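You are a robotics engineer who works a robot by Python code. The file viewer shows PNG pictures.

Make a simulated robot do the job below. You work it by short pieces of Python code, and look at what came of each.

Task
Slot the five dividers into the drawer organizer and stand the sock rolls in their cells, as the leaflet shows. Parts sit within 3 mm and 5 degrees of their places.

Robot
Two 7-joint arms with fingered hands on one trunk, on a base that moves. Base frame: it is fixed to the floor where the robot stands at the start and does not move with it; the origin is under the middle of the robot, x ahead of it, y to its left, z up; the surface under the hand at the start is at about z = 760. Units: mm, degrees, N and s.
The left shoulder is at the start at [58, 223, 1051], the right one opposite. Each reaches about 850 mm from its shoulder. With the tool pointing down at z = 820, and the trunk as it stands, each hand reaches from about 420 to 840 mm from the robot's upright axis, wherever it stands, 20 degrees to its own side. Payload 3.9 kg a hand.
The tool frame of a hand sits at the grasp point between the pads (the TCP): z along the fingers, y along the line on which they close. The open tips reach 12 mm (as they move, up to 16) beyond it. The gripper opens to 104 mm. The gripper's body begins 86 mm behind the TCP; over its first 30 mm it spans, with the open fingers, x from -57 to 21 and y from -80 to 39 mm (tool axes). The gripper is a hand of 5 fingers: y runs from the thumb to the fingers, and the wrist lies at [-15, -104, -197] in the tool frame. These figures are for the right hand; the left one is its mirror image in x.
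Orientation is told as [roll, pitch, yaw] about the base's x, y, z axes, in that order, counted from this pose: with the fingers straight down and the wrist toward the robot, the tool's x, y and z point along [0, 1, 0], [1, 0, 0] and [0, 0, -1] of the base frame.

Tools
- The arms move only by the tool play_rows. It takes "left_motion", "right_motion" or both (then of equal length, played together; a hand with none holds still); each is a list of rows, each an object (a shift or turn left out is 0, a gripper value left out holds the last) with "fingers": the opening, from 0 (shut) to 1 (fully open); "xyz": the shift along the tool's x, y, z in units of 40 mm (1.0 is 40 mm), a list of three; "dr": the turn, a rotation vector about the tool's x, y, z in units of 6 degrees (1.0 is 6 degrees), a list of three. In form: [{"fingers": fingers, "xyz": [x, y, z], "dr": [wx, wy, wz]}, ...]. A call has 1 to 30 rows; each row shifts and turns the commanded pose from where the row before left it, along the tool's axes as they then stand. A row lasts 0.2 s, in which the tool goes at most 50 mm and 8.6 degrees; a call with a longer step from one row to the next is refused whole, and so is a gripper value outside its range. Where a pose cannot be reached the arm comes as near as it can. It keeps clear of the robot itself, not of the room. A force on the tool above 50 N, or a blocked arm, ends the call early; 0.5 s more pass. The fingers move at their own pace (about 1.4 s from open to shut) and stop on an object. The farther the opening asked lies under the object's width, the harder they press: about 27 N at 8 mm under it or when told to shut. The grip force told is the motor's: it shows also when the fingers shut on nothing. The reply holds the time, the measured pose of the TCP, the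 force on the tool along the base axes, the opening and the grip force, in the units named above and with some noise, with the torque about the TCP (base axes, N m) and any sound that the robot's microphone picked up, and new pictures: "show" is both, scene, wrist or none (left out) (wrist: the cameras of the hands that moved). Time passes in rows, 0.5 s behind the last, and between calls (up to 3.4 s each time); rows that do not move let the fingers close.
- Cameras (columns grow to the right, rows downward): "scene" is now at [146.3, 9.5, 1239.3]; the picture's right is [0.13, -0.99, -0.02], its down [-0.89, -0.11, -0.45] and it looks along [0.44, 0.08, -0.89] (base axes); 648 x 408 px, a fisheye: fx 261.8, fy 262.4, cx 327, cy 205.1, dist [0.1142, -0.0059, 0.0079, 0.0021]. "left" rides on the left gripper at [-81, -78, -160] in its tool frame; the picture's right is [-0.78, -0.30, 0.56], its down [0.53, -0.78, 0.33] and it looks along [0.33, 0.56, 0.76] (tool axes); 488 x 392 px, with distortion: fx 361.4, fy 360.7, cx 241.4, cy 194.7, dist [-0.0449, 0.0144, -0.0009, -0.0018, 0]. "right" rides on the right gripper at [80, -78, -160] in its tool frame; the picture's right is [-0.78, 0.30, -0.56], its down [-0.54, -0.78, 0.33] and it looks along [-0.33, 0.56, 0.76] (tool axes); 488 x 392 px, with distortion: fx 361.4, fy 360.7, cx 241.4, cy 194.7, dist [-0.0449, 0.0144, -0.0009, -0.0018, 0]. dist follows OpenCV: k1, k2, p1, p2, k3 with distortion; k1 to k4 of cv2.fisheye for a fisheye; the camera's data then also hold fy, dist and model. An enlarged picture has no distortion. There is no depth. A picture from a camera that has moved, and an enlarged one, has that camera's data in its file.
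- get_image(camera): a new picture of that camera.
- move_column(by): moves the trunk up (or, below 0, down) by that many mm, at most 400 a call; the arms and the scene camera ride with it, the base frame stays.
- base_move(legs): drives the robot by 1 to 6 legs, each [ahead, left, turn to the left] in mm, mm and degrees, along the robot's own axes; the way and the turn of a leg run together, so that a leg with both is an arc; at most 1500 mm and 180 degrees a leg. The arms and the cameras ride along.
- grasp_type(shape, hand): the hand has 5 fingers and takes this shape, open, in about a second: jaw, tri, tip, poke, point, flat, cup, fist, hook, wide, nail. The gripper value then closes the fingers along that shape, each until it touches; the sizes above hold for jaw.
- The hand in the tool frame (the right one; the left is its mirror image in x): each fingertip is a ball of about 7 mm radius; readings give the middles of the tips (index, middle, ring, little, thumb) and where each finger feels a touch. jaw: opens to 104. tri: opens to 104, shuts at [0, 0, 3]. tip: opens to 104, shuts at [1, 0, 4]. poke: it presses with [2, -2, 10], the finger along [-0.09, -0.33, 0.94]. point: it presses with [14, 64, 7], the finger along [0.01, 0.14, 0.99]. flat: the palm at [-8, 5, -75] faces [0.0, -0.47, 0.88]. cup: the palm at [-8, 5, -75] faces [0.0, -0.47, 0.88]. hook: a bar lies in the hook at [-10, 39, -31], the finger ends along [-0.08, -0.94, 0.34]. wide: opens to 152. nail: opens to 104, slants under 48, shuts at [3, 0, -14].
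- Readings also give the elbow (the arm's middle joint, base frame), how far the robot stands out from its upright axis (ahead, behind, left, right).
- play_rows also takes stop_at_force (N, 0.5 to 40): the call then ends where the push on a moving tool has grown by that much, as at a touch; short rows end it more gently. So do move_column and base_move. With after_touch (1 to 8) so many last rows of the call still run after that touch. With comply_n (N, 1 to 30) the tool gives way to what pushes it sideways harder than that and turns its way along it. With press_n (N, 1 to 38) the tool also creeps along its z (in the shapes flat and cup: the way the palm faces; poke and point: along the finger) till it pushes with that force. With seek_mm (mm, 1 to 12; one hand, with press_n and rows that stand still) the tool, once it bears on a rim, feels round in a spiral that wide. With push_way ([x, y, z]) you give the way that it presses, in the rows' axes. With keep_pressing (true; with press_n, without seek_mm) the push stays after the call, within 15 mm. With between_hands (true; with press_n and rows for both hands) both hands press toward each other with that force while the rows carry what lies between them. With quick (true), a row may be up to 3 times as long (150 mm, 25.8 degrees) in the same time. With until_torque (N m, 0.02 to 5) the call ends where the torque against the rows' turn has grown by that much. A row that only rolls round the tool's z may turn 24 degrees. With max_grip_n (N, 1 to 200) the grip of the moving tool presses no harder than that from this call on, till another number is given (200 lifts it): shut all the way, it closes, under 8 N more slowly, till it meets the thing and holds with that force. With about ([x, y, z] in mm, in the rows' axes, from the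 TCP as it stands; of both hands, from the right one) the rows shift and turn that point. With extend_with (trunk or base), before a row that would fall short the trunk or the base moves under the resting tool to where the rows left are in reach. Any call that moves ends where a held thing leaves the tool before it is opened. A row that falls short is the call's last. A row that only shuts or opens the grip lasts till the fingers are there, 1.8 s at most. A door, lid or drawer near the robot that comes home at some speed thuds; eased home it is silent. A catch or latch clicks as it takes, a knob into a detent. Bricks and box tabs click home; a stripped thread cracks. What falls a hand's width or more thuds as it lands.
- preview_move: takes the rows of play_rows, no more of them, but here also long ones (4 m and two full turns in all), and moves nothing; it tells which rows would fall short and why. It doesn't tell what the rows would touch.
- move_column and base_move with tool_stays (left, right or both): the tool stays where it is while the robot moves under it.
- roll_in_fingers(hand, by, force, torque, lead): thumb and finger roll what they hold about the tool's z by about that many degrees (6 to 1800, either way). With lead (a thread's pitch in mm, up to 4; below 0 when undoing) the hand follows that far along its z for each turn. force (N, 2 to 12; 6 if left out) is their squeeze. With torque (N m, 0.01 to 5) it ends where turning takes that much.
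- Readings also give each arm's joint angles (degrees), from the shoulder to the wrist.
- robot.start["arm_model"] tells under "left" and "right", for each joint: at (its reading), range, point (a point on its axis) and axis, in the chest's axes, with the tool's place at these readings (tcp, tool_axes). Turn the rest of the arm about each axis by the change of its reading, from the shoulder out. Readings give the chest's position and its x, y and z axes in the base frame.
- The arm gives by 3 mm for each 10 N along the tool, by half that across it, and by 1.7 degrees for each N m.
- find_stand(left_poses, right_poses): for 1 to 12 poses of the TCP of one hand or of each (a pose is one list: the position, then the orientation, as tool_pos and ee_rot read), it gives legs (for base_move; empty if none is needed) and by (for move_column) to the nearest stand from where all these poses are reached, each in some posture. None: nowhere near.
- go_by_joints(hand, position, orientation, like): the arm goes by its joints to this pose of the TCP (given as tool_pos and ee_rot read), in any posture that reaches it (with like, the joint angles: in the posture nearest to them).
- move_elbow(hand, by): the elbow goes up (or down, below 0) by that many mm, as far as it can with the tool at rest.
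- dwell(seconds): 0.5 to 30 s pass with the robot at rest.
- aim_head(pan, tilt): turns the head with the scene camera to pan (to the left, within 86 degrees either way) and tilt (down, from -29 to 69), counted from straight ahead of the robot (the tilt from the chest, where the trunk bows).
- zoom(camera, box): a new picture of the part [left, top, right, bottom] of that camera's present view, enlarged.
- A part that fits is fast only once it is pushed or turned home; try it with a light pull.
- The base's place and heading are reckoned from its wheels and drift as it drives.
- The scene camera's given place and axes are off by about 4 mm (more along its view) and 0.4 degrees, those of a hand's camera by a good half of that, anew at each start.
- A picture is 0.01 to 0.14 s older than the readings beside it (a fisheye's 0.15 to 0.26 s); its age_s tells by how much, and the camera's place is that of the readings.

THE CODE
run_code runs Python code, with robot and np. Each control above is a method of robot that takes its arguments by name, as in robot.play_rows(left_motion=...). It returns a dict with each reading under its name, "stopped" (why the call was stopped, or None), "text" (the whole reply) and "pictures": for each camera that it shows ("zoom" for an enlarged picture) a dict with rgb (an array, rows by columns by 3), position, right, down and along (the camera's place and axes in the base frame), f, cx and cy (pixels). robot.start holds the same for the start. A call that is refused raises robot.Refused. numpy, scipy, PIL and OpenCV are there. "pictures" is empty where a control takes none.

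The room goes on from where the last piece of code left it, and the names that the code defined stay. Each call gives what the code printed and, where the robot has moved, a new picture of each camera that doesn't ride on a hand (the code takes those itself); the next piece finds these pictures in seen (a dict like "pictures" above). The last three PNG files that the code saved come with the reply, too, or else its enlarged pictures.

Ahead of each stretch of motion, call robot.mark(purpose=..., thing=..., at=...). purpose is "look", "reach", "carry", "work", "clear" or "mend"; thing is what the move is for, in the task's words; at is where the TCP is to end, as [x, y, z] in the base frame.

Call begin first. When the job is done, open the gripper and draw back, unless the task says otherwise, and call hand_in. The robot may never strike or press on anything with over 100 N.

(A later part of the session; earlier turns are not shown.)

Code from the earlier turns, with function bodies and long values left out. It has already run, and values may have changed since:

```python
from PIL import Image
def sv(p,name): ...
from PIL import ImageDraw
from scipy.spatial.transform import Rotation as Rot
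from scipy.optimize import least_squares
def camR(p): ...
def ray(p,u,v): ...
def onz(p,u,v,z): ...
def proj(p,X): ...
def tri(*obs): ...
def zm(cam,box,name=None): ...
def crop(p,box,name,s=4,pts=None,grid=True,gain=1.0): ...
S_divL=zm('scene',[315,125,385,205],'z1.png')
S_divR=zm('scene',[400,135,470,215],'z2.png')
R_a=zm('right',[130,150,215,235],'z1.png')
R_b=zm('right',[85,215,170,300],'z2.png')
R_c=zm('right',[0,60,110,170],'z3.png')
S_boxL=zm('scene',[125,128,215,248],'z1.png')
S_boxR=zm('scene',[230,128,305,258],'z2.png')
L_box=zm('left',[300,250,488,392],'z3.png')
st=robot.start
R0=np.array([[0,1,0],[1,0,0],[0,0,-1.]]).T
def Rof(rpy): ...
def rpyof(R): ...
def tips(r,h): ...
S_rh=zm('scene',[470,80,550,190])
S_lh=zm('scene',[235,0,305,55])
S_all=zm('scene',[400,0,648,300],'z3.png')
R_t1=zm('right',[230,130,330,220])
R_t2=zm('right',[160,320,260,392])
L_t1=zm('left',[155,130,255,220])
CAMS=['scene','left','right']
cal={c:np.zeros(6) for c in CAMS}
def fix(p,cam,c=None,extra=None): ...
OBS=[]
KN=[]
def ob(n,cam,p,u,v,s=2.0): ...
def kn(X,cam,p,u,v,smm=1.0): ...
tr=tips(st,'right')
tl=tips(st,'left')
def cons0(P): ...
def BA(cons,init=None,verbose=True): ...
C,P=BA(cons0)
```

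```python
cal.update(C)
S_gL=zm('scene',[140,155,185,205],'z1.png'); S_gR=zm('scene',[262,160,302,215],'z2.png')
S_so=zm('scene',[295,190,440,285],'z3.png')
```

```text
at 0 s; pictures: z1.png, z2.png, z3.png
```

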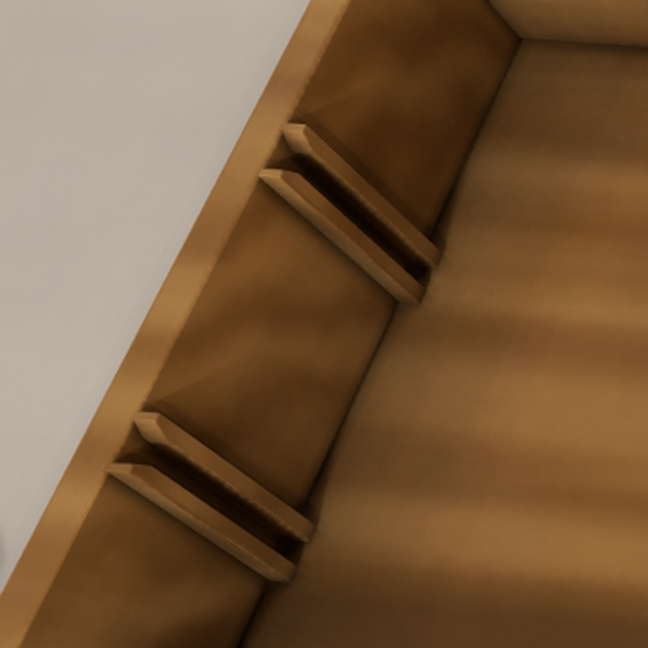

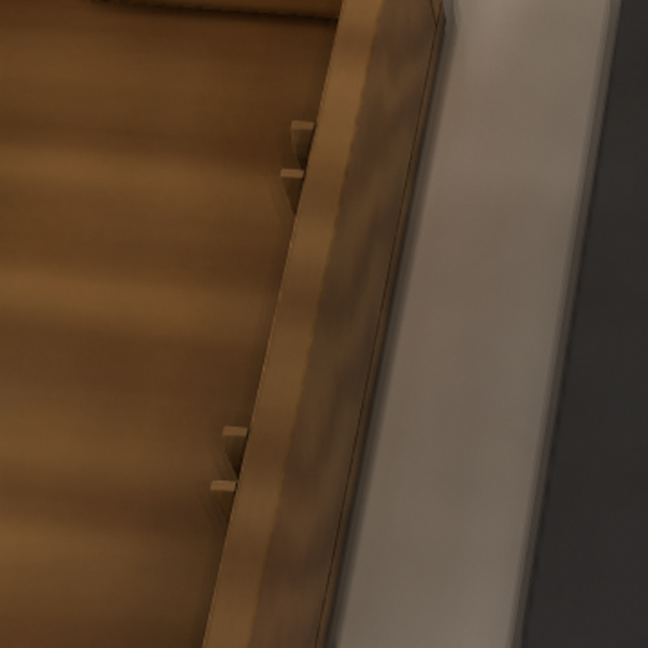

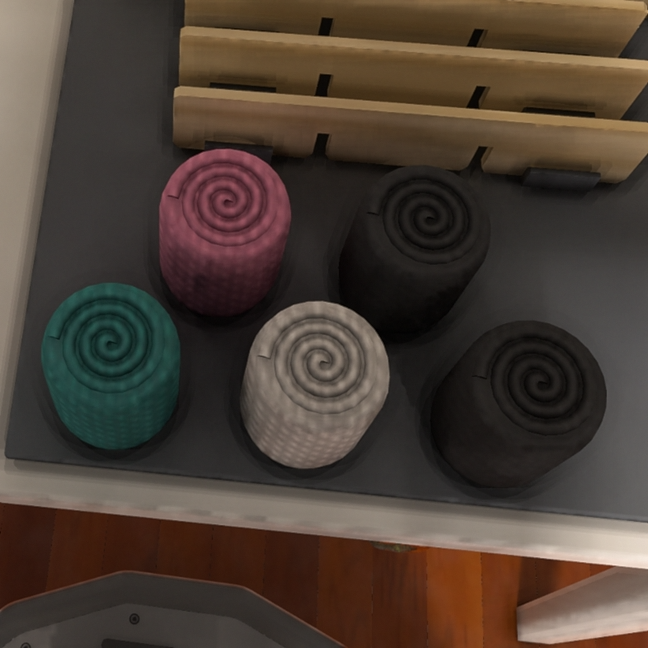

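```python
F=lambda p:fix(p,'scene')
bc=(P['boxFL']+P['boxFR']+P['boxNL']+P['boxNR'])/4
ey=P['boxFL']-P['boxFR'];ey/=np.linalg.norm(ey);ex=np.array([ey[1],-ey[0],0]);print(bc,np.degrees(np.arctan2(ex[1],ex[0])))
def inb(X): return np.array([(X-bc)@ex,(X-bc)@ey,X[2]]).round(1)
def onpl(p,u,v,X0,n):
    o,d=ray(p,u,v); return o+d*((X0-o)@n)/(d@n)
print('inner wall pts',inb(onz(F(S_boxL),339,76,821.6)),inb(onz(F(S_boxL),122,506,821.6)),inb(onz(F(S_boxR),324,546,821.6)),inb(onz(F(S_boxR),423,74,821.6)))
hw=143.6
for uv in [(287,124),(263,170),(139,412),(110,464),(520,38)]:
    print('Lguide on wall',uv,inb(onpl(F(S_gL),*uv,bc+ey*hw,ey)))
for uv in [(303,125),(281,170),(158,413),(131,464),(437,266),(418,304),(309,541),(288,581)]:
    print('Lguide 5 off wall',uv,inb(onpl(F(S_gL),*uv,bc+ey*(hw-5),ey)))
for z in (821.6,817):
  print(z,[inb(onz(F(S_gR),*uv,z)) for uv in [(292,121),(291,128),(281,170),(280,177),(224,427),(223,435),(212,481),(211,489)]])
# long divider
for n,p,uvs in [('L2',S_divL,[(119,58),(117,71),(351,73),(349,86),(390,76),(389,91),(628,92)]),('L1',S_divL,[(108,152),(106,166),(344,168),(343,182),(385,172),(383,187)]),('S1',S_divL,[(213,479),(211,496)])]:
    print(n,[inb(onz(F(p),*uv,818.6)) for uv in uvs])
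x0=P['L1l']-ex*6
print('L1 face',[inb(onpl(F(S_divL),*uv,x0,ex)) for uv in [(96,177),(101,274),(347,245),(368,246),(349,195),(371,197)]])
x0=P['S1l']-ex*6
print('S1 face',[inb(onpl(F(S_divL),*uv,x0,ex)) for uv in [(203,503),(202,587),(470,568),(492,569),(463,604),(485,606),(450,613),(495,616),(262,590)]])
print([inb(onpl(F(S_divR),*uv,x0,ex)) for uv in [(66,515),(82,516),(389,498),(326,573),(280,568)]])
S_rs=zm('scene',[450,140,590,265],'z1.png')
R_g=zm('right',[170,215,270,305],'z2.png')
R_bt=zm('right',[110,300,410,392],'z3.png')
```

```text
[375.35724483 284.90985665 821.57327466] 1.5531881615401737
inner wall pts [107.4 143.9 821.6] [-106.7  143.   821.6] [-106.8 -144.5  821.6] [ 107.1 -143.3  821.6]
Lguide on wall (287, 124) [ 44.1 143.6 821.5]
Lguide on wall (263, 170) [ 31.7 143.6 821.6]
Lguide on wall (139, 412) [-29.1 143.6 821.8]
Lguide on wall (110, 464) [-41.6 143.6 822.3]
Lguide on wall (520, 38) [106.9 143.6 773.3]
Lguide 5 off wall (303, 125) [ 43.2 138.6 822.9]
Lguide 5 off wall (281, 170) [ 31.4 138.6 822.7]
Lguide 5 off wall (158, 413) [-29.4 138.6 822.7]
Lguide 5 off wall (131, 464) [-41.6 138.6 823. ]
Lguide 5 off wall (437, 266) [ 40.2 138.6 772.7]
Lguide 5 off wall (418, 304) [ 29.3 138.6 773.1]
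Lguide 5 off wall (309, 541) [-33.2 138.6 772.9]
Lguide 5 off wall (288, 581) [-43.5 138.6 773.6]
821.6 [array([  43.5, -138.7,  821.6]), array([  41.8, -138.8,  821.6]), array([  31.2, -138.7,  821.6]), array([  29.4, -138.8,  821.6]), array([ -29.7, -138.7,  821.6]), array([ -31.4, -138.8,  821.6]), array([ -41.6, -138.7,  821.6]), array([ -43.4, -138.8,  821.6])]
817 [array([  46.6, -137.3,  817. ]), array([  44.8, -137.4,  817. ]), array([  34.1, -137.2,  817. ]), array([  32.4, -137.3,  817. ]), array([ -27.4, -137.2,  817. ]), array([ -29.2, -137.4,  817. ]), array([ -39.5, -137.2,  817. ]), array([ -41.2, -137.4,  817. ])]
L2 [array([ 142.1, -220.1,  818.6]), array([ 137.6, -220.1,  818.6]), array([ 142.1, -282.1,  818.6]), array([ 137.6, -281.8,  818.6]), array([ 141.9, -292.4,  818.6]), array([ 136.8, -292.4,  818.6]), array([ 141.6, -354.9,  818.6])]
L1 [array([ 110.3, -220.6,  818.6]), array([ 105.7, -220.6,  818.6]), array([ 110.2, -282. ,  818.6]), array([ 105.7, -282. ,  818.6]), array([ 109.8, -292.6,  818.6]), array([ 104.9, -292.4,  818.6])]
S1 [array([  14.1, -256.2,  818.6]), array([   9.4, -256.2,  818.6])]
L1 face [array([ 104.3, -218. ,  815.6]), array([ 104.3, -217.8,  773.8]), array([ 104.3, -284.9,  794.4]), array([ 104.3, -290.5,  794.6]), array([ 104.3, -283.9,  815.3]), array([ 104.3, -289.6,  815.1])]
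S1 face [array([   8.1, -254.4,  817.3]), array([   8.1, -254.5,  774.5]), array([   8.1, -320.4,  795.7]), array([   8.1, -325.7,  796.1]), array([   8.1, -321. ,  776.6]), array([   8.1, -326.6,  776.5]), array([   8.1, -318.3,  771.1]), array([   8.1, -329.8,  771.5]), array([   8.1, -269.9,  775.5])]
[array([   8.1, -393.2,  795.7]), array([   8.1, -397.2,  795.9]), array([   8.1, -465.7,  817.1]), array([   8.1, -465.9,  775.4]), array([   8.1, -453.7,  776.1])]
at 0 s; pictures: z1.png, z2.png, z3.png
```

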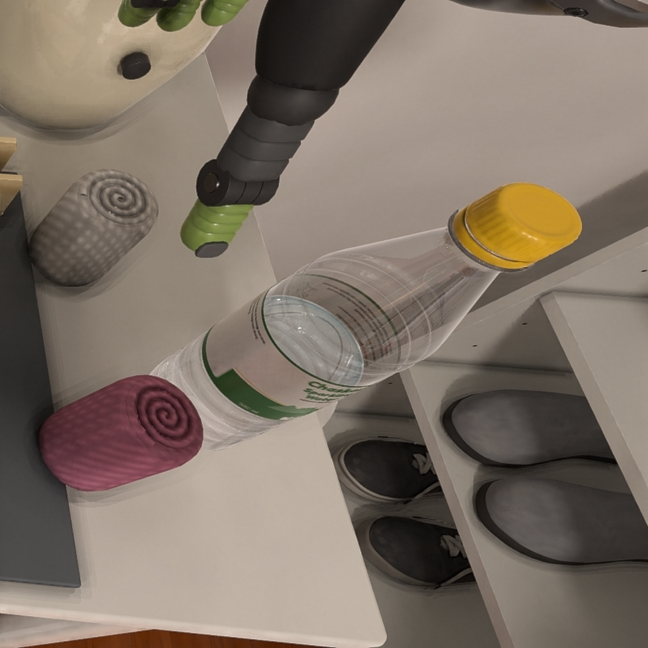

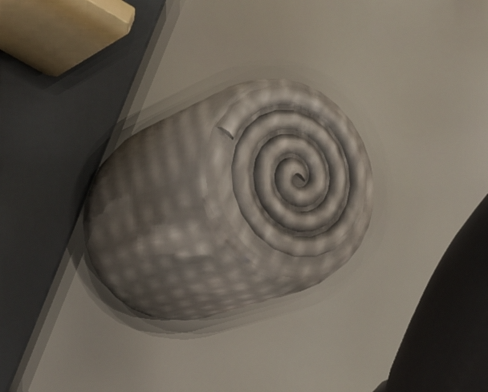

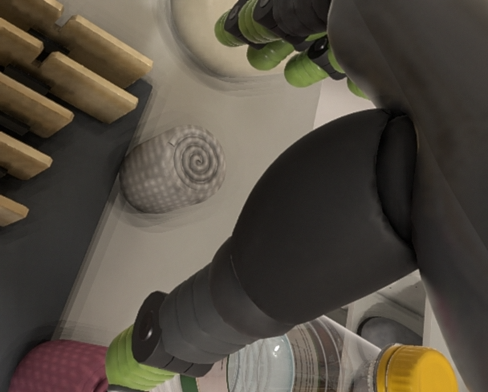

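```python
FR=lambda p:fix(p,'right')
print('grey sock spiral',tri((F(S_rs),116,195),(FR(R_g),302,178)))
print('grey sock end',tri((F(S_rs),82,197),(FR(R_g),228,131)))
print('cap',tri((F(S_rs),536,219),(FR(R_bt),430,385)))
print('lamp button',tri((F(S_rs),134,68),(F(S_rh),125,314)))
for z in (835,840,845):
    print(z,[onz(F(S_so),*uv,z).round(1) for uv in [(228,202),(430,217),(110,343),(323,361),(541,383)]],onz(F(S_rs),165,410,z-4).round(1))
def cyl(X,r,z0,z1):
    a=np.linspace(0,2*np.pi,40)
    return np.concatenate([np.stack([X[0]+r*np.cos(a),X[1]+r*np.sin(a),np.full(40,z)],1) for z in (z0,z1)])
print('bottle base', onz(F(S_rs),160,362,775),onz(F(S_rs),222,448,775))
print('lamp base', [onz(F(S_rs),*uv,770).round() for uv in [(0,105),(70,129),(150,110)]])
```

```text
grey sock spiral (array([ 474.4, -262.1,  835.5]), [1.9, 1.9])
grey sock end (array([ 479.8, -245.6,  824.6]), [0.0, 0.0])
cap (array([ 371.8, -337.3,  970.3]), [0.3, 0.3])
lamp button (array([ 143.5,    5.9, 1242.8]), [0.0, 0.0])
835 [array([334.6,   2.6, 835. ]), array([337.6, -78.3, 835. ]), array([270.1,  41.8, 835. ]), array([272.8, -39.2, 835. ]), array([ 274.3, -120.1,  835. ])] [ 333.  -267.9  831. ]
840 [array([332.3,   2.6, 840. ]), array([335.2, -77.3, 840. ]), array([268.5,  41.4, 840. ]), array([271.3, -38.6, 840. ]), array([ 272.7, -118.6,  840. ])] [ 330.7 -264.6  836. ]
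845 [array([329.9,   2.7, 845. ]), array([332.8, -76.3, 845. ]), array([266.9,  40.9, 845. ]), array([269.7, -38.1, 845. ]), array([ 271.1, -117.1,  845. ])] [ 328.4 -261.3  841. ]
bottle base [ 392.38830036 -307.84638054  775.        ] [ 337.45306619 -334.97409402  775.        ]
lamp base [array([ 606., -227.,  770.]), array([ 587., -278.,  770.]), array([ 613., -341.,  770.])]
at 0 s; pictures: none, as the robot has not moved
```

```python
def overlay(p,cam,lines,name,s=1,box=None):
    q=fix(p,cam); a=np.asarray(p['rgb']); box=box or [0,0,a.shape[1],a.shape[0]]
    im=Image.fromarray(a.astype(np.uint8)).crop(box).resize(((box[2]-box[0])*s,(box[3]-box[1])*s),Image.BICUBIC); d=ImageDraw.Draw(im)
    for L in lines:
        uv=(proj(q,L)-box[:2]+.5)*s
        d.line([tuple(x) for x in uv],fill='lime',width=1)
    im.save(name)
def circ(X,r,z):
    a=np.linspace(0,2*np.pi,40); return np.stack([X[0]+r*np.cos(a),X[1]+r*np.sin(a),np.full(40,z)],1)
zt=841
socks={n:onz(F(S_so),*uv,zt) for n,uv in zip(['pinkA','blackA','teal','greyA','blackB'],[(227,201),(428,215),(108,341),(321,360),(539,382)])}
socks['pinkB']=onz(F(S_rs),164,410,zt-5);socks['greyB']=np.array([474,-261,zt-5.])
L=[]
for n,X in socks.items(): L+=[circ(X,17,X[2]),circ(X,25,X[2]-10),circ(X,25,X[2]-64)]
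overlay(S_so,'scene',L,'z1.png')
L+=[circ([372,-337],15,970),circ([372,-337],32,770),circ([372,-337],32,900)]
overlay(S_rs,'scene',L,'z2.png')
lam=[635,-290]
L=[circ(lam,60,775),circ(lam,120,960),circ(lam,100,1170)]
overlay(S_all,'scene',L,'z3.png')
print(socks)
```

```text
{'pinkA': array([332.20235971,   3.06811072, 841.        ]), 'blackA': array([335.52143234, -76.30621077, 841.        ]), 'teal': array([268.87262437,  42.16012483, 841.        ]), 'greyA': array([271.23791104, -37.75714645, 841.        ]), 'blackB': array([ 272.62938446, -117.57332146,  841.        ]), 'pinkB': array([ 330.66682859, -264.07206573,  836.        ]), 'greyB': array([ 474., -261.,  836.])}
at 0 s; pictures: z1.png, z2.png, z3.png
```

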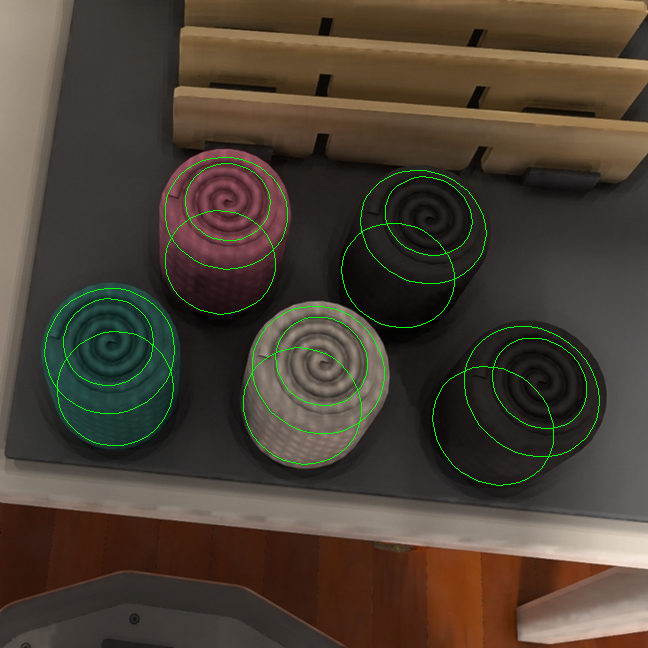

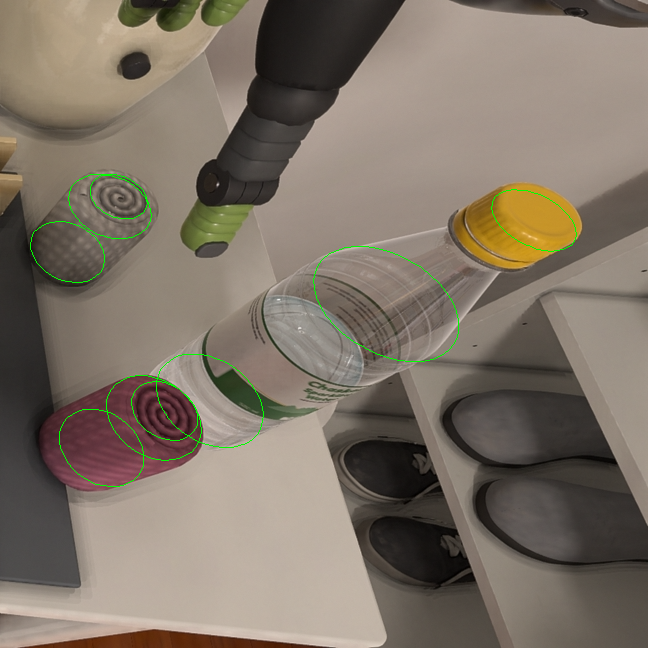

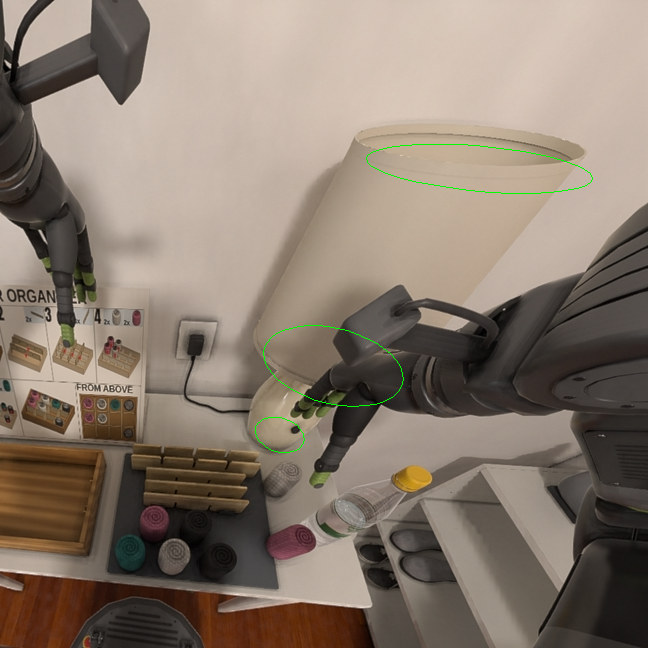

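```python
AM=st['arm_model']
def rotm(a,t):
    a=np.array(a)/np.linalg.norm(a);K=np.array([[0,-a[2],a[1]],[a[2],0,-a[0]],[-a[1],a[0],0]])
    return np.eye(3)+np.sin(t)*K+(1-np.cos(t))*K@K
def fk(h,q):
    m=AM[h];R=np.eye(3);t=np.zeros(3);pts=[];axs=[]
    for i in range(7):
        p=np.array(m['point'][i]);pts.append(R@p+t);axs.append(R@np.array(m['axis'][i]))
        Ri=rotm(m['axis'][i],np.radians(q[i]-m['at'][i]));ti=p-Ri@p
        t=R@ti+t;R=R@Ri
    return R@np.array(m['tcp'])+t,R@np.array(m['tool_axes']).T,np.array(pts),np.array(axs)
chR=np.array(st['chest axes']).T;chP=np.array(st['chest position'])
def ik(h,pos,R,base=(0,0,0),dz=0,q0=None,chR=chR,chP=chP):
    Rb=rotm([0,0,1],np.radians(base[2]));cR=Rb@chR;cP=Rb@chP+np.array([base[0],base[1],dz])
    p=cR.T@(np.array(pos)-cP);Rt=cR.T@R
    rg=np.array(AM[h]['range']);mid=rg.mean(1);half=(rg[:,1]-rg[:,0])/2
    def res(q):
        x,Rq,_,_=fk(h,q)
        return np.concatenate([(x-p),Rot.from_matrix(Rq@Rt.T).as_rotvec()*300,0.5*((q-mid)/half)**4])
    q0=np.clip(AM[h]['at'] if q0 is None else q0,rg[:,0]+1,rg[:,1]-1)
    s=least_squares(res,q0,bounds=(rg[:,0],rg[:,1]),max_nfev=60)
    e=np.linalg.norm(res(s.x)[:6]);mar=np.min(np.minimum(s.x-rg[:,0],rg[:,1]-s.x))
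    return s.x,e,mar,(cR@fk(h,s.x)[2].T).T+cP
def poses(h):
    s=1 if h=='right' else -1
    Ps=[('L2',[527,-72,810],1.5),('L2up',[527,-72,910],1.5),('S1',[397,-75,810],1.5),('S1up',[397,-75,910],1.5),('pL2',[412,286,815],1.5),('pL2up',[412,286,910],1.5),('pL1',[339,284,815],1.5),('pL1up',[339,284,910],1.5),
        ('pSa',[373,357,815],1.5+90*s),('pSaup',[373,357,900],1.5+90*s),('pSc',[377,212,815],1.5+90*s),('pScup',[377,212,900],1.5+90*s),
        ('teal',[269,42,828],25*s),('blackB',[272,-118,828],0),('blackBup',[272,-118,930],0),('pinkB',[331,-264,825],29),('pinkBup',[331,-264,925],29),('greyB',[474,-261,825],0),('cellFL',[445,395,838],45 if s>0 else 0),('cellFLup',[445,395,920],45 if s>0 else 0)]
    return Ps
import time
for h,bases in [('right',[(-150,120,0),(-200,150,0),(-150,200,0),(-200,220,0)]),('left',[(-150,0,0),(-200,-50,0),(-150,-100,0)])]:
  for b in bases:
    for dz in (0,100):
        out=[]
        for n,p,y in poses(h):
            q,e,m,_=ik(h,p,Rof([0,0,y]),b,dz)
            out.append(f"{n}:{'X%.0f'%e if e>1 else int(m)}")
        print(h,b,dz,' '.join(out))
```

```text
right (-150, 120, 0) 0 L2:42 L2up:36 S1:32 S1up:28 pL2:12 pL2up:12 pL1:14 pL1up:14 pSa:7 pSaup:6 pSc:32 pScup:32 teal:10 blackB:5 blackBup:7 pinkB:37 pinkBup:33 greyB:41 cellFL:X16 cellFLup:X18
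right (-150, 120, 0) 100 L2:52 L2up:42 S1:37 S1up:32 pL2:10 pL2up:12 pL1:14 pL1up:14 pSa:3 pSaup:6 pSc:31 pScup:32 teal:15 blackB:11 blackBup:5 pinkB:41 pinkBup:37 greyB:56 cellFL:X23 cellFLup:X17
right (-200, 150, 0) 0 L2:51 L2up:47 S1:35 S1up:25 pL2:14 pL2up:14 pL1:19 pL1up:18 pSa:2 pSaup:1 pSc:31 pScup:31 teal:19 blackB:16 blackBup:18 pinkB:41 pinkBup:30 greyB:41 cellFL:X23 cellFLup:X25
right (-200, 150, 0) 100 L2:41 L2up:51 S1:46 S1up:35 pL2:12 pL2up:14 pL1:18 pL1up:19 pSa:X8 pSaup:1 pSc:28 pScup:31 teal:24 blackB:21 blackBup:16 pinkB:51 pinkBup:41 greyB:55 cellFL:X31 cellFLup:X24
right (-150, 200, 0) 0 L2:38 L2up:33 S1:33 S1up:26 pL2:26 pL2up:26 pL1:28 pL1up:28 pSa:22 pSaup:22 pSc:44 pScup:41 teal:7 blackB:9 blackBup:11 pinkB:48 pinkBup:34 greyB:43 cellFL:12 cellFLup:13
right (-150, 200, 0) 100 L2:51 L2up:38 S1:39 S1up:33 pL2:25 pL2up:26 pL1:28 pL1up:27 pSa:20 pSaup:22 pSc:42 pScup:44 teal:13 blackB:15 blackBup:9 pinkB:53 pinkBup:48 greyB:60 cellFL:11 cellFLup:13
right (-200, 220, 0) 0 L2:42 L2up:43 S1:39 S1up:27 pL2:26 pL2up:27 pL1:30 pL1up:31 pSa:19 pSaup:19 pSc:41 pScup:38 teal:18 blackB:21 blackBup:22 pinkB:41 pinkBup:31 greyB:43 cellFL:9 cellFLup:8
right (-200, 220, 0) 100 L2:45 L2up:42 S1:51 S1up:39 pL2:25 pL2up:27 pL1:30 pL1up:31 pSa:16 pSaup:19 pSc:38 pScup:41 teal:23 blackB:25 blackBup:20 pinkB:51 pinkBup:41 greyB:45 cellFL:5 cellFLup:8
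left (-150, 0, 0) 0 L2:18 L2up:17 S1:28 S1up:26 pL2:36 pL2up:25 pL1:21 pL1up:21 pSa:30 pSaup:24 pSc:38 pScup:32 teal:13 blackB:20 blackBup:20 pinkB:X61 pinkBup:X62 greyB:X50 cellFL:38 cellFLup:32
left (-150, 0, 0) 100 L2:14 L2up:18 S1:27 S1up:28 pL2:42 pL2up:37 pL1:26 pL1up:21 pSa:35 pSaup:31 pSc:44 pScup:39 teal:18 blackB:20 blackBup:20 pinkB:X63 pinkBup:X61 greyB:X57 cellFL:49 cellFLup:39
left (-200, -50, 0) 0 L2:16 L2up:16 S1:34 S1up:28 pL2:37 pL2up:28 pL1:34 pL1up:30 pSa:21 pSaup:16 pSc:33 pScup:27 teal:20 blackB:23 blackBup:26 pinkB:X28 pinkBup:X29 greyB:X38 cellFL:43 cellFLup:33
left (-200, -50, 0) 100 L2:11 L2up:16 S1:33 S1up:34 pL2:49 pL2up:37 pL1:39 pL1up:34 pSa:25 pSaup:22 pSc:37 pScup:34 teal:24 blackB:29 blackBup:26 pinkB:X32 pinkBup:X28 greyB:X47 cellFL:53 cellFLup:44
left (-150, -100, 0) 0 L2:34 L2up:30 S1:27 S1up:25 pL2:44 pL2up:31 pL1:28 pL1up:29 pSa:19 pSaup:13 pSc:33 pScup:26 teal:8 blackB:11 blackBup:22 pinkB:3 pinkBup:3 greyB:7 cellFL:43 cellFLup:34
left (-150, -100, 0) 100 L2:32 L2up:34 S1:27 S1up:27 pL2:49 pL2up:43 pL1:33 pL1up:28 pSa:25 pSaup:20 pSc:38 pScup:34 teal:13 blackB:17 blackBup:15 pinkB:3 pinkBup:3 greyB:4 cellFL:54 cellFLup:45
at 0 s; pictures: none, as the robot has not moved
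```

```python
PS=[[527,-72,810,0,0,1.5],[397,-75,910,0,0,1.5],[412,286,815,0,0,1.5],[339,284,910,0,0,1.5],[373,357,815,0,0,91.5],[377,212,900,0,0,91.5],[269,42,828,0,0,10],[272,-118,828,0,0,0],[272,-118,930,0,0,0],[331,-264,825,0,0,29],[474,-261,825,0,0,0],[445,395,838,0,0,45]]
r=robot.find_stand(right_poses=PS);print(r['text'])
a=zm('scene',[0,40,170,340],'z1.png'); b=zm('scene',[100,240,560,408],'z2.png')
print('stool',[onz(F(st['pictures']['scene']),u,v,450).round() for u,v in [(45,95),(40,135),(0,150)]],[onz(F(st['pictures']['scene']),u,v,0).round() for u,v in [(25,172),(208,283),(415,305),(330,297),(260,352),(400,365)]])
```

```text
legs: [[75.0, 300.0, 0.0]]
by: 200.0
stool [array([1165., 2208.,  450.]), array([ 792., 1864.,  450.]), array([ 676., 2282.,  450.])] [array([ 755., 2763.,    0.]), array([252., 640.,   0.]), array([ 283., -363.,    0.]), array([280.,  36.,   0.]), array([-12., 314.,   0.]), array([  11., -308.,    0.])]
at 0 s; pictures: scene, z1.png, z2.png
```

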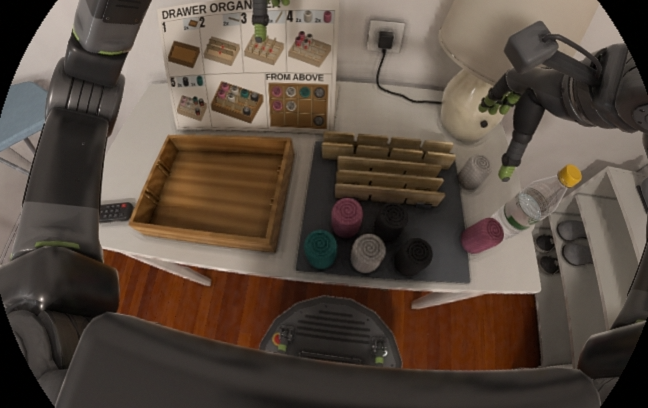

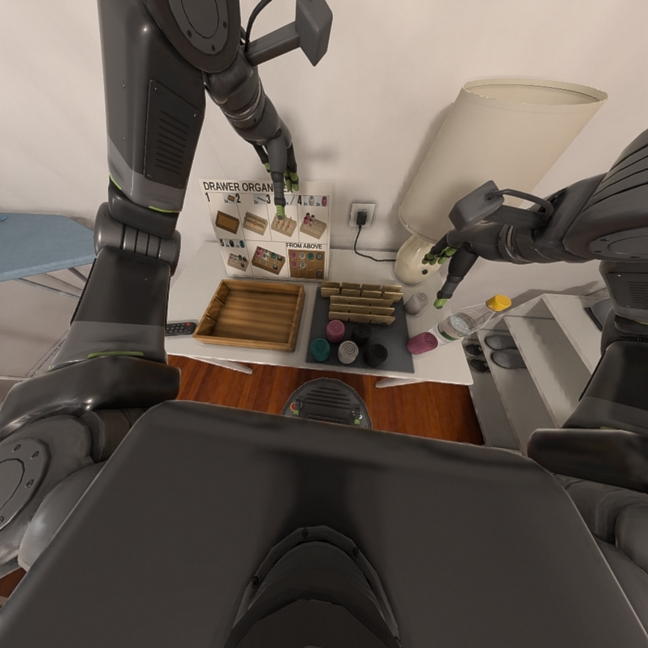

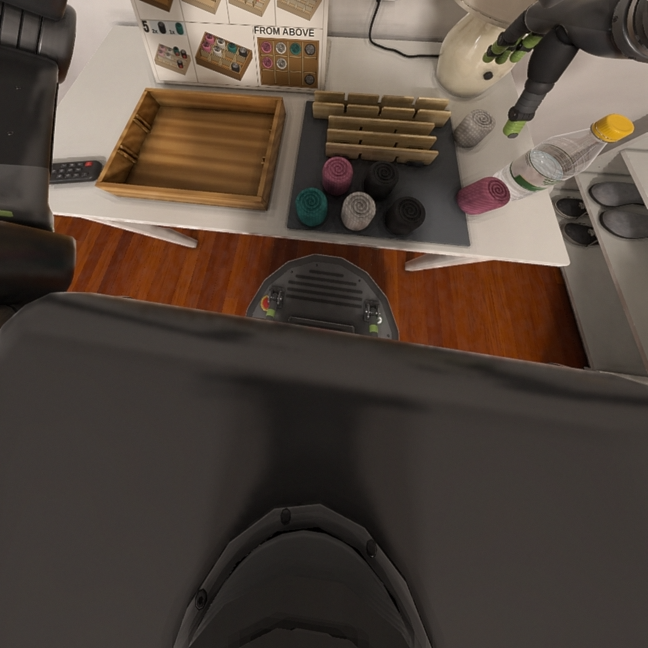

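```python
for b in [(-100,230,100),(-150,230,100),(-180,230,0),(-180,230,60),(-180,230,120),(-120,230,150),(-220,250,0)]:
    Q=[[p[0]-b[0],p[1]-b[1],p[2]-b[2]]+p[3:] for p in PS]
    r=robot.find_stand(right_poses=Q);print(b,r['text'].replace('\n',' '))
```

```text
(-100, 230, 100) legs: [] by: 0.0
(-150, 230, 100) legs: [[0.0, 0.0, 15.0]] by: 0.0
(-180, 230, 0) legs: [[0.0, 0.0, 15.0]] by: 0.0
(-180, 230, 60) legs: [[150.0, 0.0, 0.0]] by: 100.0
(-180, 230, 120) legs: [] by: -100.0
(-120, 230, 150) legs: [[0.0, 0.0, 15.0]] by: 0.0
(-220, 250, 0) legs: [[0.0, 0.0, 15.0]] by: -100.0
at 0 s; pictures: scene
```

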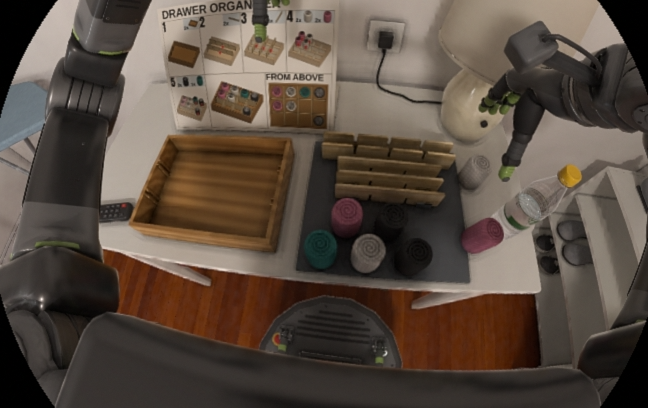

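```python
def reach_ok(p,b,hand='right'):
    Rb=rotm([0,0,1],-np.radians(b[2])); q=Rb@(np.array(p[:3],float)-[b[0],b[1],0]); 
    rp=rpyof(Rb@Rof(p[3:]))
    r=robot.find_stand(**{hand+'_poses':[list(map(float,q))+list(map(float,rp))]})
    return r.get('legs')==[] and r.get('by')==0
t0=time.time()
for b in [(-150,230,0),(-150,280,0),(-180,320,0),(-180,200,15),(-220,200,15),(-200,260,10)]:
    print(b,[int(reach_ok(p,b)) for p in PS],round(time.time()-t0))
```

```text
(-150, 230, 0) [0, 1, 1, 1, 0, 1, 1, 1, 1, 1, 0, 0] 4
(-150, 280, 0) [0, 1, 1, 1, 0, 1, 1, 1, 1, 0, 0, 0] 8
(-180, 320, 0) [0, 1, 1, 1, 0, 0, 1, 1, 1, 0, 0, 0] 12
(-180, 200, 15) [1, 1, 1, 1, 0, 1, 1, 1, 1, 1, 0, 0] 16
(-220, 200, 15) [0, 1, 1, 1, 0, 0, 1, 1, 1, 1, 0, 0] 20
(-200, 260, 10) [0, 1, 1, 1, 0, 1, 1, 1, 1, 0, 0, 0] 24
at 0 s; pictures: scene
```

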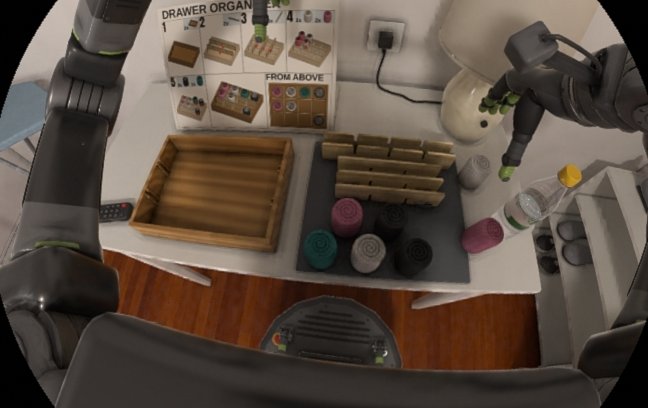

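```python
def row(p0,Ra,p1,Rb,f=None):
    d={'xyz':[float(x) for x in Ra.T@(np.array(p1,float)-p0)/40],'dr':[float(x) for x in np.degrees(Rot.from_matrix(Ra.T@Rb).as_rotvec())/6]}
    if f is not None: d['fingers']=float(f)
    return d
def prev(path,b=(0,0,0),hand='right',cur=st):
    p=np.array(cur[hand+'_tool_pos']);R=Rof(cur[hand+'_ee_rot']);rows=[]
    Rb=rotm([0,0,1],-np.radians(b[2]))
    for w in path:
        q=Rb@(np.array(w[:3],float)-[b[0],b[1],0]);Rq=Rb@Rof(w[3:6]);rows.append(row(p,R,q,Rq));p,R=q,Rq
    return robot.preview_move(**{hand+'_motion':rows})
b=(-150,230,0)
r=prev([[527,-72,900,0,0,1.5],[527,-72,810,0,0,1.5],[527,-72,900,0,0,1.5],[412,286,900,0,0,1.5],[412,286,815,0,0,1.5],[412,286,900,0,0,1.5],[397,-75,900,0,0,1.5],[397,-75,810,0,0,1.5],[397,-75,900,0,0,1.5],[373,357,900,0,0,91.5],[373,357,815,0,0,91.5],[373,357,900,0,0,91.5],[474,-261,900,0,0,0],[474,-261,825,0,0,0],[474,-261,920,0,0,0],[445,395,920,0,0,45],[445,395,838,0,0,45]],b)
print(r['text'])
r=robot.find_stand(right_poses=[[677,-302,810,0,0,1.5]]);print(r['text'])
```

```text
right hand would fall short: row 16 (row 16: the arm would meet the other arm; short by 12.0 mm and 1.0 degrees; another posture of the arm reaches the last pose; with extend_with the robot looks for a place from which the rows are in reach)
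right fingertips at the last pose, as now bent (base frame): [[631.0, 211.0, 837.0], [643.0, 200.0, 836.0], [655.0, 188.0, 840.0], [665.0, 176.0, 859.0], [552.0, 124.0, 838.0]]
legs: []
by: -100.0
at 0 s; pictures: scene
```

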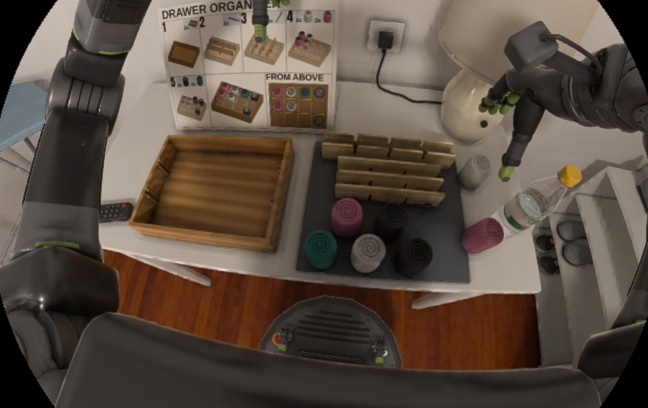

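```python
for b in [(-150,230,0),(-120,220,0),(-170,230,0)]:
  for nm,path in [('teal',[[269,42,930,0,0,10],[269,42,828,0,0,10],[269,42,930,0,0,10],[448,249,920,0,0,30],[448,249,838,0,0,30]]),
     ('blackB',[[272,-118,930,0,0,0],[272,-118,828,0,0,0],[272,-118,930,0,0,0],[305,173,920,0,0,10],[305,173,838,0,0,10]]),
     ('pinkB',[[331,-264,930,0,0,29],[331,-264,825,0,0,29],[331,-264,930,0,0,29],[375,392,900,0,0,45],[375,392,838,0,0,45]]),
     ('far',[[445,395,838,0,0,45]])]:
    print(b,nm,prev(path,b)['text'].split('\n')[0])
print(st['text'])
```

```text
(-150, 230, 0) teal every row is in reach
(-150, 230, 0) blackB every row is in reach
(-150, 230, 0) pinkB every row is in reach
(-150, 230, 0) far every row is in reach
(-120, 220, 0) teal right hand would fall short: row 2 (row 2: joint 4 at its end (1 is at the shoulder); short by 57.0 mm and 0.0 degrees; another posture of the arm reaches the last pose; with extend_with the robot looks for a place from which the rows are in reach)
(-120, 220, 0) blackB every row is in reach
(-120, 220, 0) pinkB right hand would fall short: row 4, 5 (row 4: the arm would meet the other arm; short by 4.0 mm and 0.0 degrees; another posture of the arm reaches the last pose; with extend_with the robot looks for a place from which the rows are in reach)
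(-120, 220, 0) far every row is in reach
(-170, 230, 0) teal every row is in reach
(-170, 230, 0) blackB every row is in reach
(-170, 230, 0) pinkB every row is in reach
(-170, 230, 0) far every row is in reach
t: 0.0
left_tool_pos: [524.4, 139.1, 1065.3]
left_ee_rot: [0.0, 0.1, 0.0]
left_force: [-0.3, -0.3, -0.3]
left_ft_torque: [0.02, -0.02, -0.04]
left_width: 103.8
left_grasp_force: 0.2
left_shape: jaw
left_fingertips: [[-5.7, 57.9, 3.2], [11.2, 59.0, 4.1], [27.9, 60.4, 0.3], [43.1, 56.6, -18.7], [-0.5, -58.9, 1.8]]
left_joint angles: [99.3, 29.3, -47.7, 103.1, 60.6, -115.3, 54.8]
left_elbow: [349.6, 370.6, 1064.5]
right_tool_pos: [394.5, -188.7, 991.7]
right_ee_rot: [0.0, 0.1, -0.1]
right_force: [-0.5, 0.0, 0.3]
right_ft_torque: [0.01, -0.01, 0.0]
right_width: 103.9
right_grasp_force: 0.1
right_shape: jaw
right_fingertips: [[6.3, 58.5, 2.9], [-10.6, 59.0, 4.0], [-28.1, 59.5, -0.4], [-43.2, 57.0, -19.0], [0.0, -59.5, 1.6]]
right_joint angles: [92.3, 49.6, -45.9, 136.8, 75.6, -114.2, 73.3]
right_elbow: [280.9, -463.3, 1038.9]
trunk travel left (down, up): [-175.0, 216.0]
robot x, y, heading: [0.9, -2.3, -0.1]
stands out: [600.0, 424.0, 447.0, 540.0]
chest position: [20.5, -0.7, 1056.1]
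chest axes: [[0.9857, 0.0001, -0.1685], [0.0, 1.0, 0.0004], [0.1685, -0.0004, 0.9857]]
head pan, tilt: [7.8, 53.8]
at 0 s; pictures: scene
```

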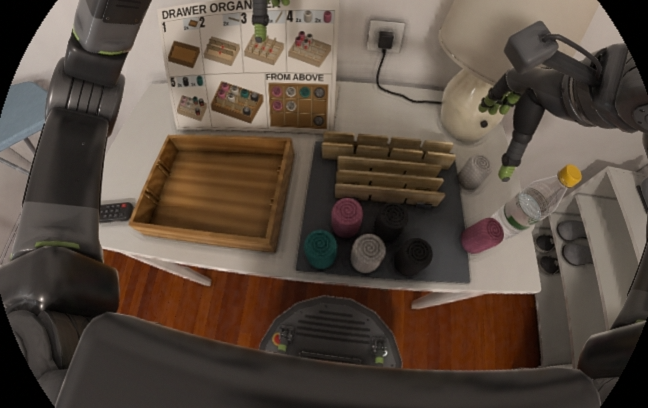

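```python
robot.mark(purpose='reach',thing='long divider (stand from which all parts and cells are in reach)',at=[225,41,992])
cur=robot.base_move(legs=[[-170,230,0]]);print(cur['text'])
```

```text
t: 2.4
left_tool_pos: [357.0, 353.8, 1064.9]
left_ee_rot: [0.0, 0.0, -0.2]
left_force: [0.6, 0.4, 0.5]
left_ft_torque: [-0.01, -0.01, 0.04]
left_width: 103.8
left_grasp_force: 0.0
left_shape: jaw
left_fingertips: [[-5.7, 57.9, 3.2], [11.2, 59.0, 4.1], [27.9, 60.4, 0.3], [43.1, 56.6, -18.7], [-0.5, -58.9, 1.8]]
left_joint angles: [99.3, 29.4, -47.6, 103.1, 60.7, -115.3, 54.7]
left_elbow: [186.5, 586.6, 1063.8]
right_tool_pos: [226.1, 29.6, 991.9]
right_ee_rot: [0.1, 0.1, -0.3]
right_force: [0.1, -0.4, 0.9]
right_ft_torque: [-0.03, -0.02, 0.03]
right_width: 103.9
right_grasp_force: 0.0
right_shape: jaw
right_fingertips: [[6.3, 58.5, 2.9], [-10.6, 59.0, 4.0], [-28.1, 59.5, -0.4], [-43.2, 57.0, -19.0], [0.0, -59.5, 1.6]]
right_joint angles: [92.3, 49.5, -45.9, 136.8, 75.7, -114.3, 73.4]
right_elbow: [113.4, -246.4, 1036.8]
trunk travel left (down, up): [-175.0, 216.0]
robot x, y, heading: [-170.2, 219.9, -0.2]
stands out: [599.0, 424.0, 448.0, 539.0]
chest position: [-146.6, 217.5, 1056.2]
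chest axes: [[0.9858, -0.0042, -0.168], [0.0043, 1.0, 0.0], [0.168, -0.0007, 0.9858]]
head pan, tilt: [7.8, 53.8]
at 2 s; pictures: scene
```

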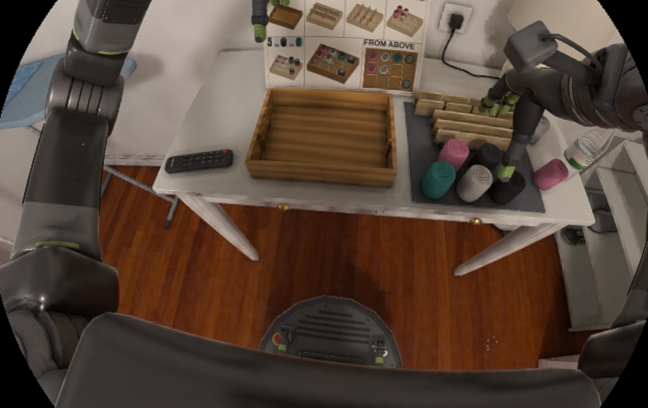

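```python
S2_boxL=zm('scene',[238,80,318,190]); S2_boxR=zm('scene',[350,82,450,192])
R2=robot.get_image(camera='right')['pictures']['right'];L2=robot.get_image(camera='left')['pictures']['left']
allP=np.array(list(P.values()))
crop(S2_boxL,[0,0,648,648],'z1.png',s=1,pts=proj(F(S2_boxL),allP),grid=False)
crop(S2_boxR,[0,0,648,648],'z2.png',s=1,pts=proj(F(S2_boxR),allP),grid=False)
crop(R2,[0,0,488,392],'z3.png',s=2,pts=proj(FR(R2),allP))
print([onz(F(seen['scene']),u,v,z).round() for u,v in [(135,65),(120,85),(45,120)] for z in (800,900)])
```

```text
[array([ 660., 1001.,  800.]), array([506., 825., 900.]), array([553., 997., 800.]), array([423., 823., 900.]), array([ 411., 1298.,  800.]), array([ 313., 1055.,  900.])]
at 2 s; pictures: z1.png, z2.png, z3.png
```

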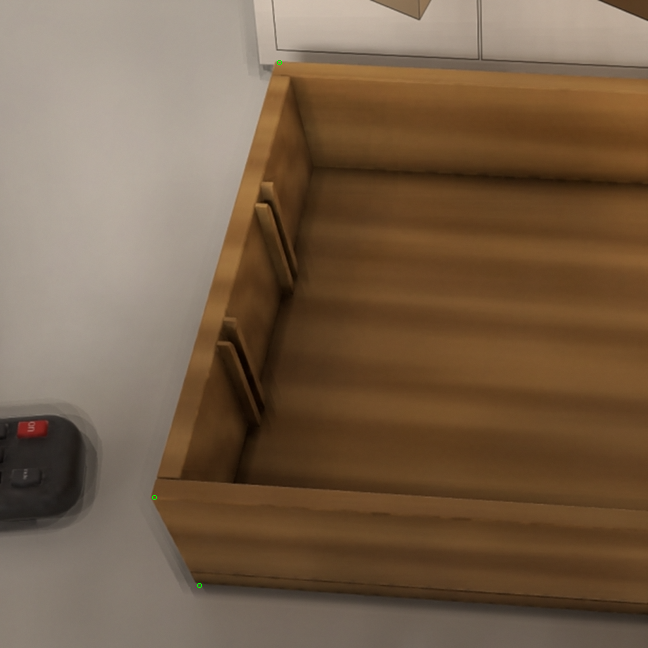

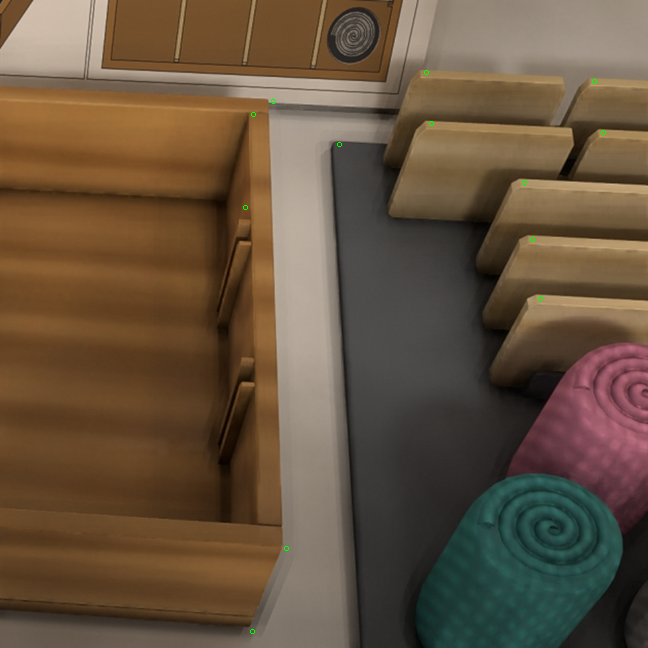

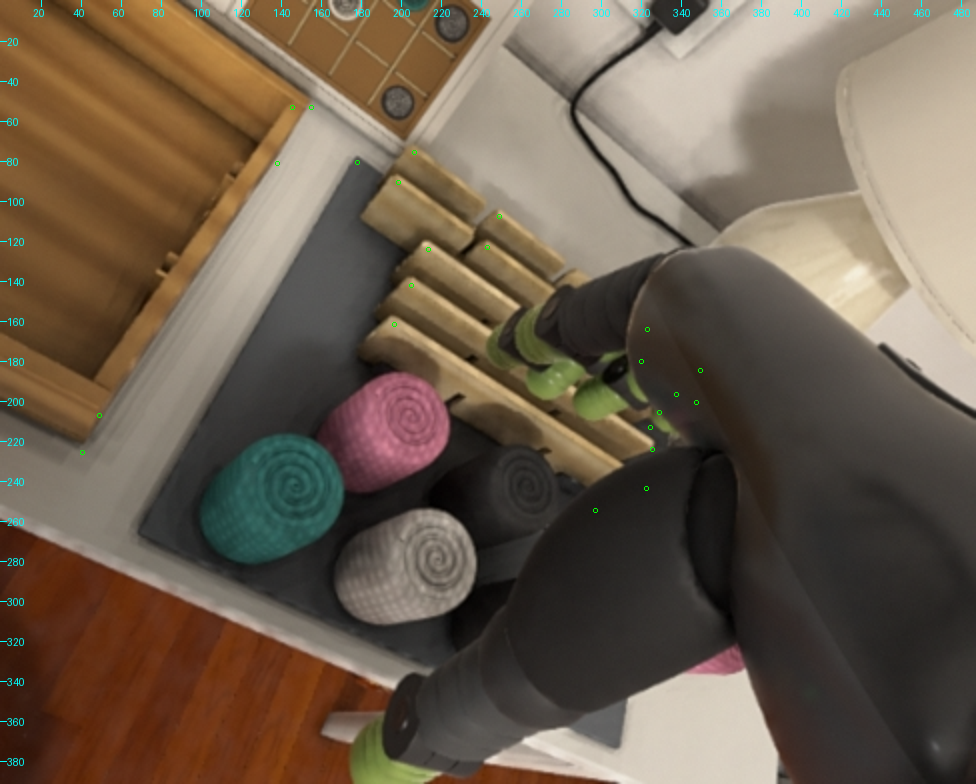

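```python
R2_a=zm('right',[125,40,265,150]); R2_b=zm('right',[15,110,135,230]); R2_c=zm('right',[140,140,290,320])
crop(R2_a,[0,0,488,392],'z1.png',s=2,pts=proj(FR(R2_a),allP))
crop(R2_b,[0,0,488,392],'z2.png',s=2,pts=proj(FR(R2_b),allP))
crop(R2_c,[0,0,488,392],'z3.png',s=2,pts=proj(FR(R2_c),np.array(list(socks.values()))))
```

```text
at 2 s; pictures: z1.png, z2.png, z3.png
```

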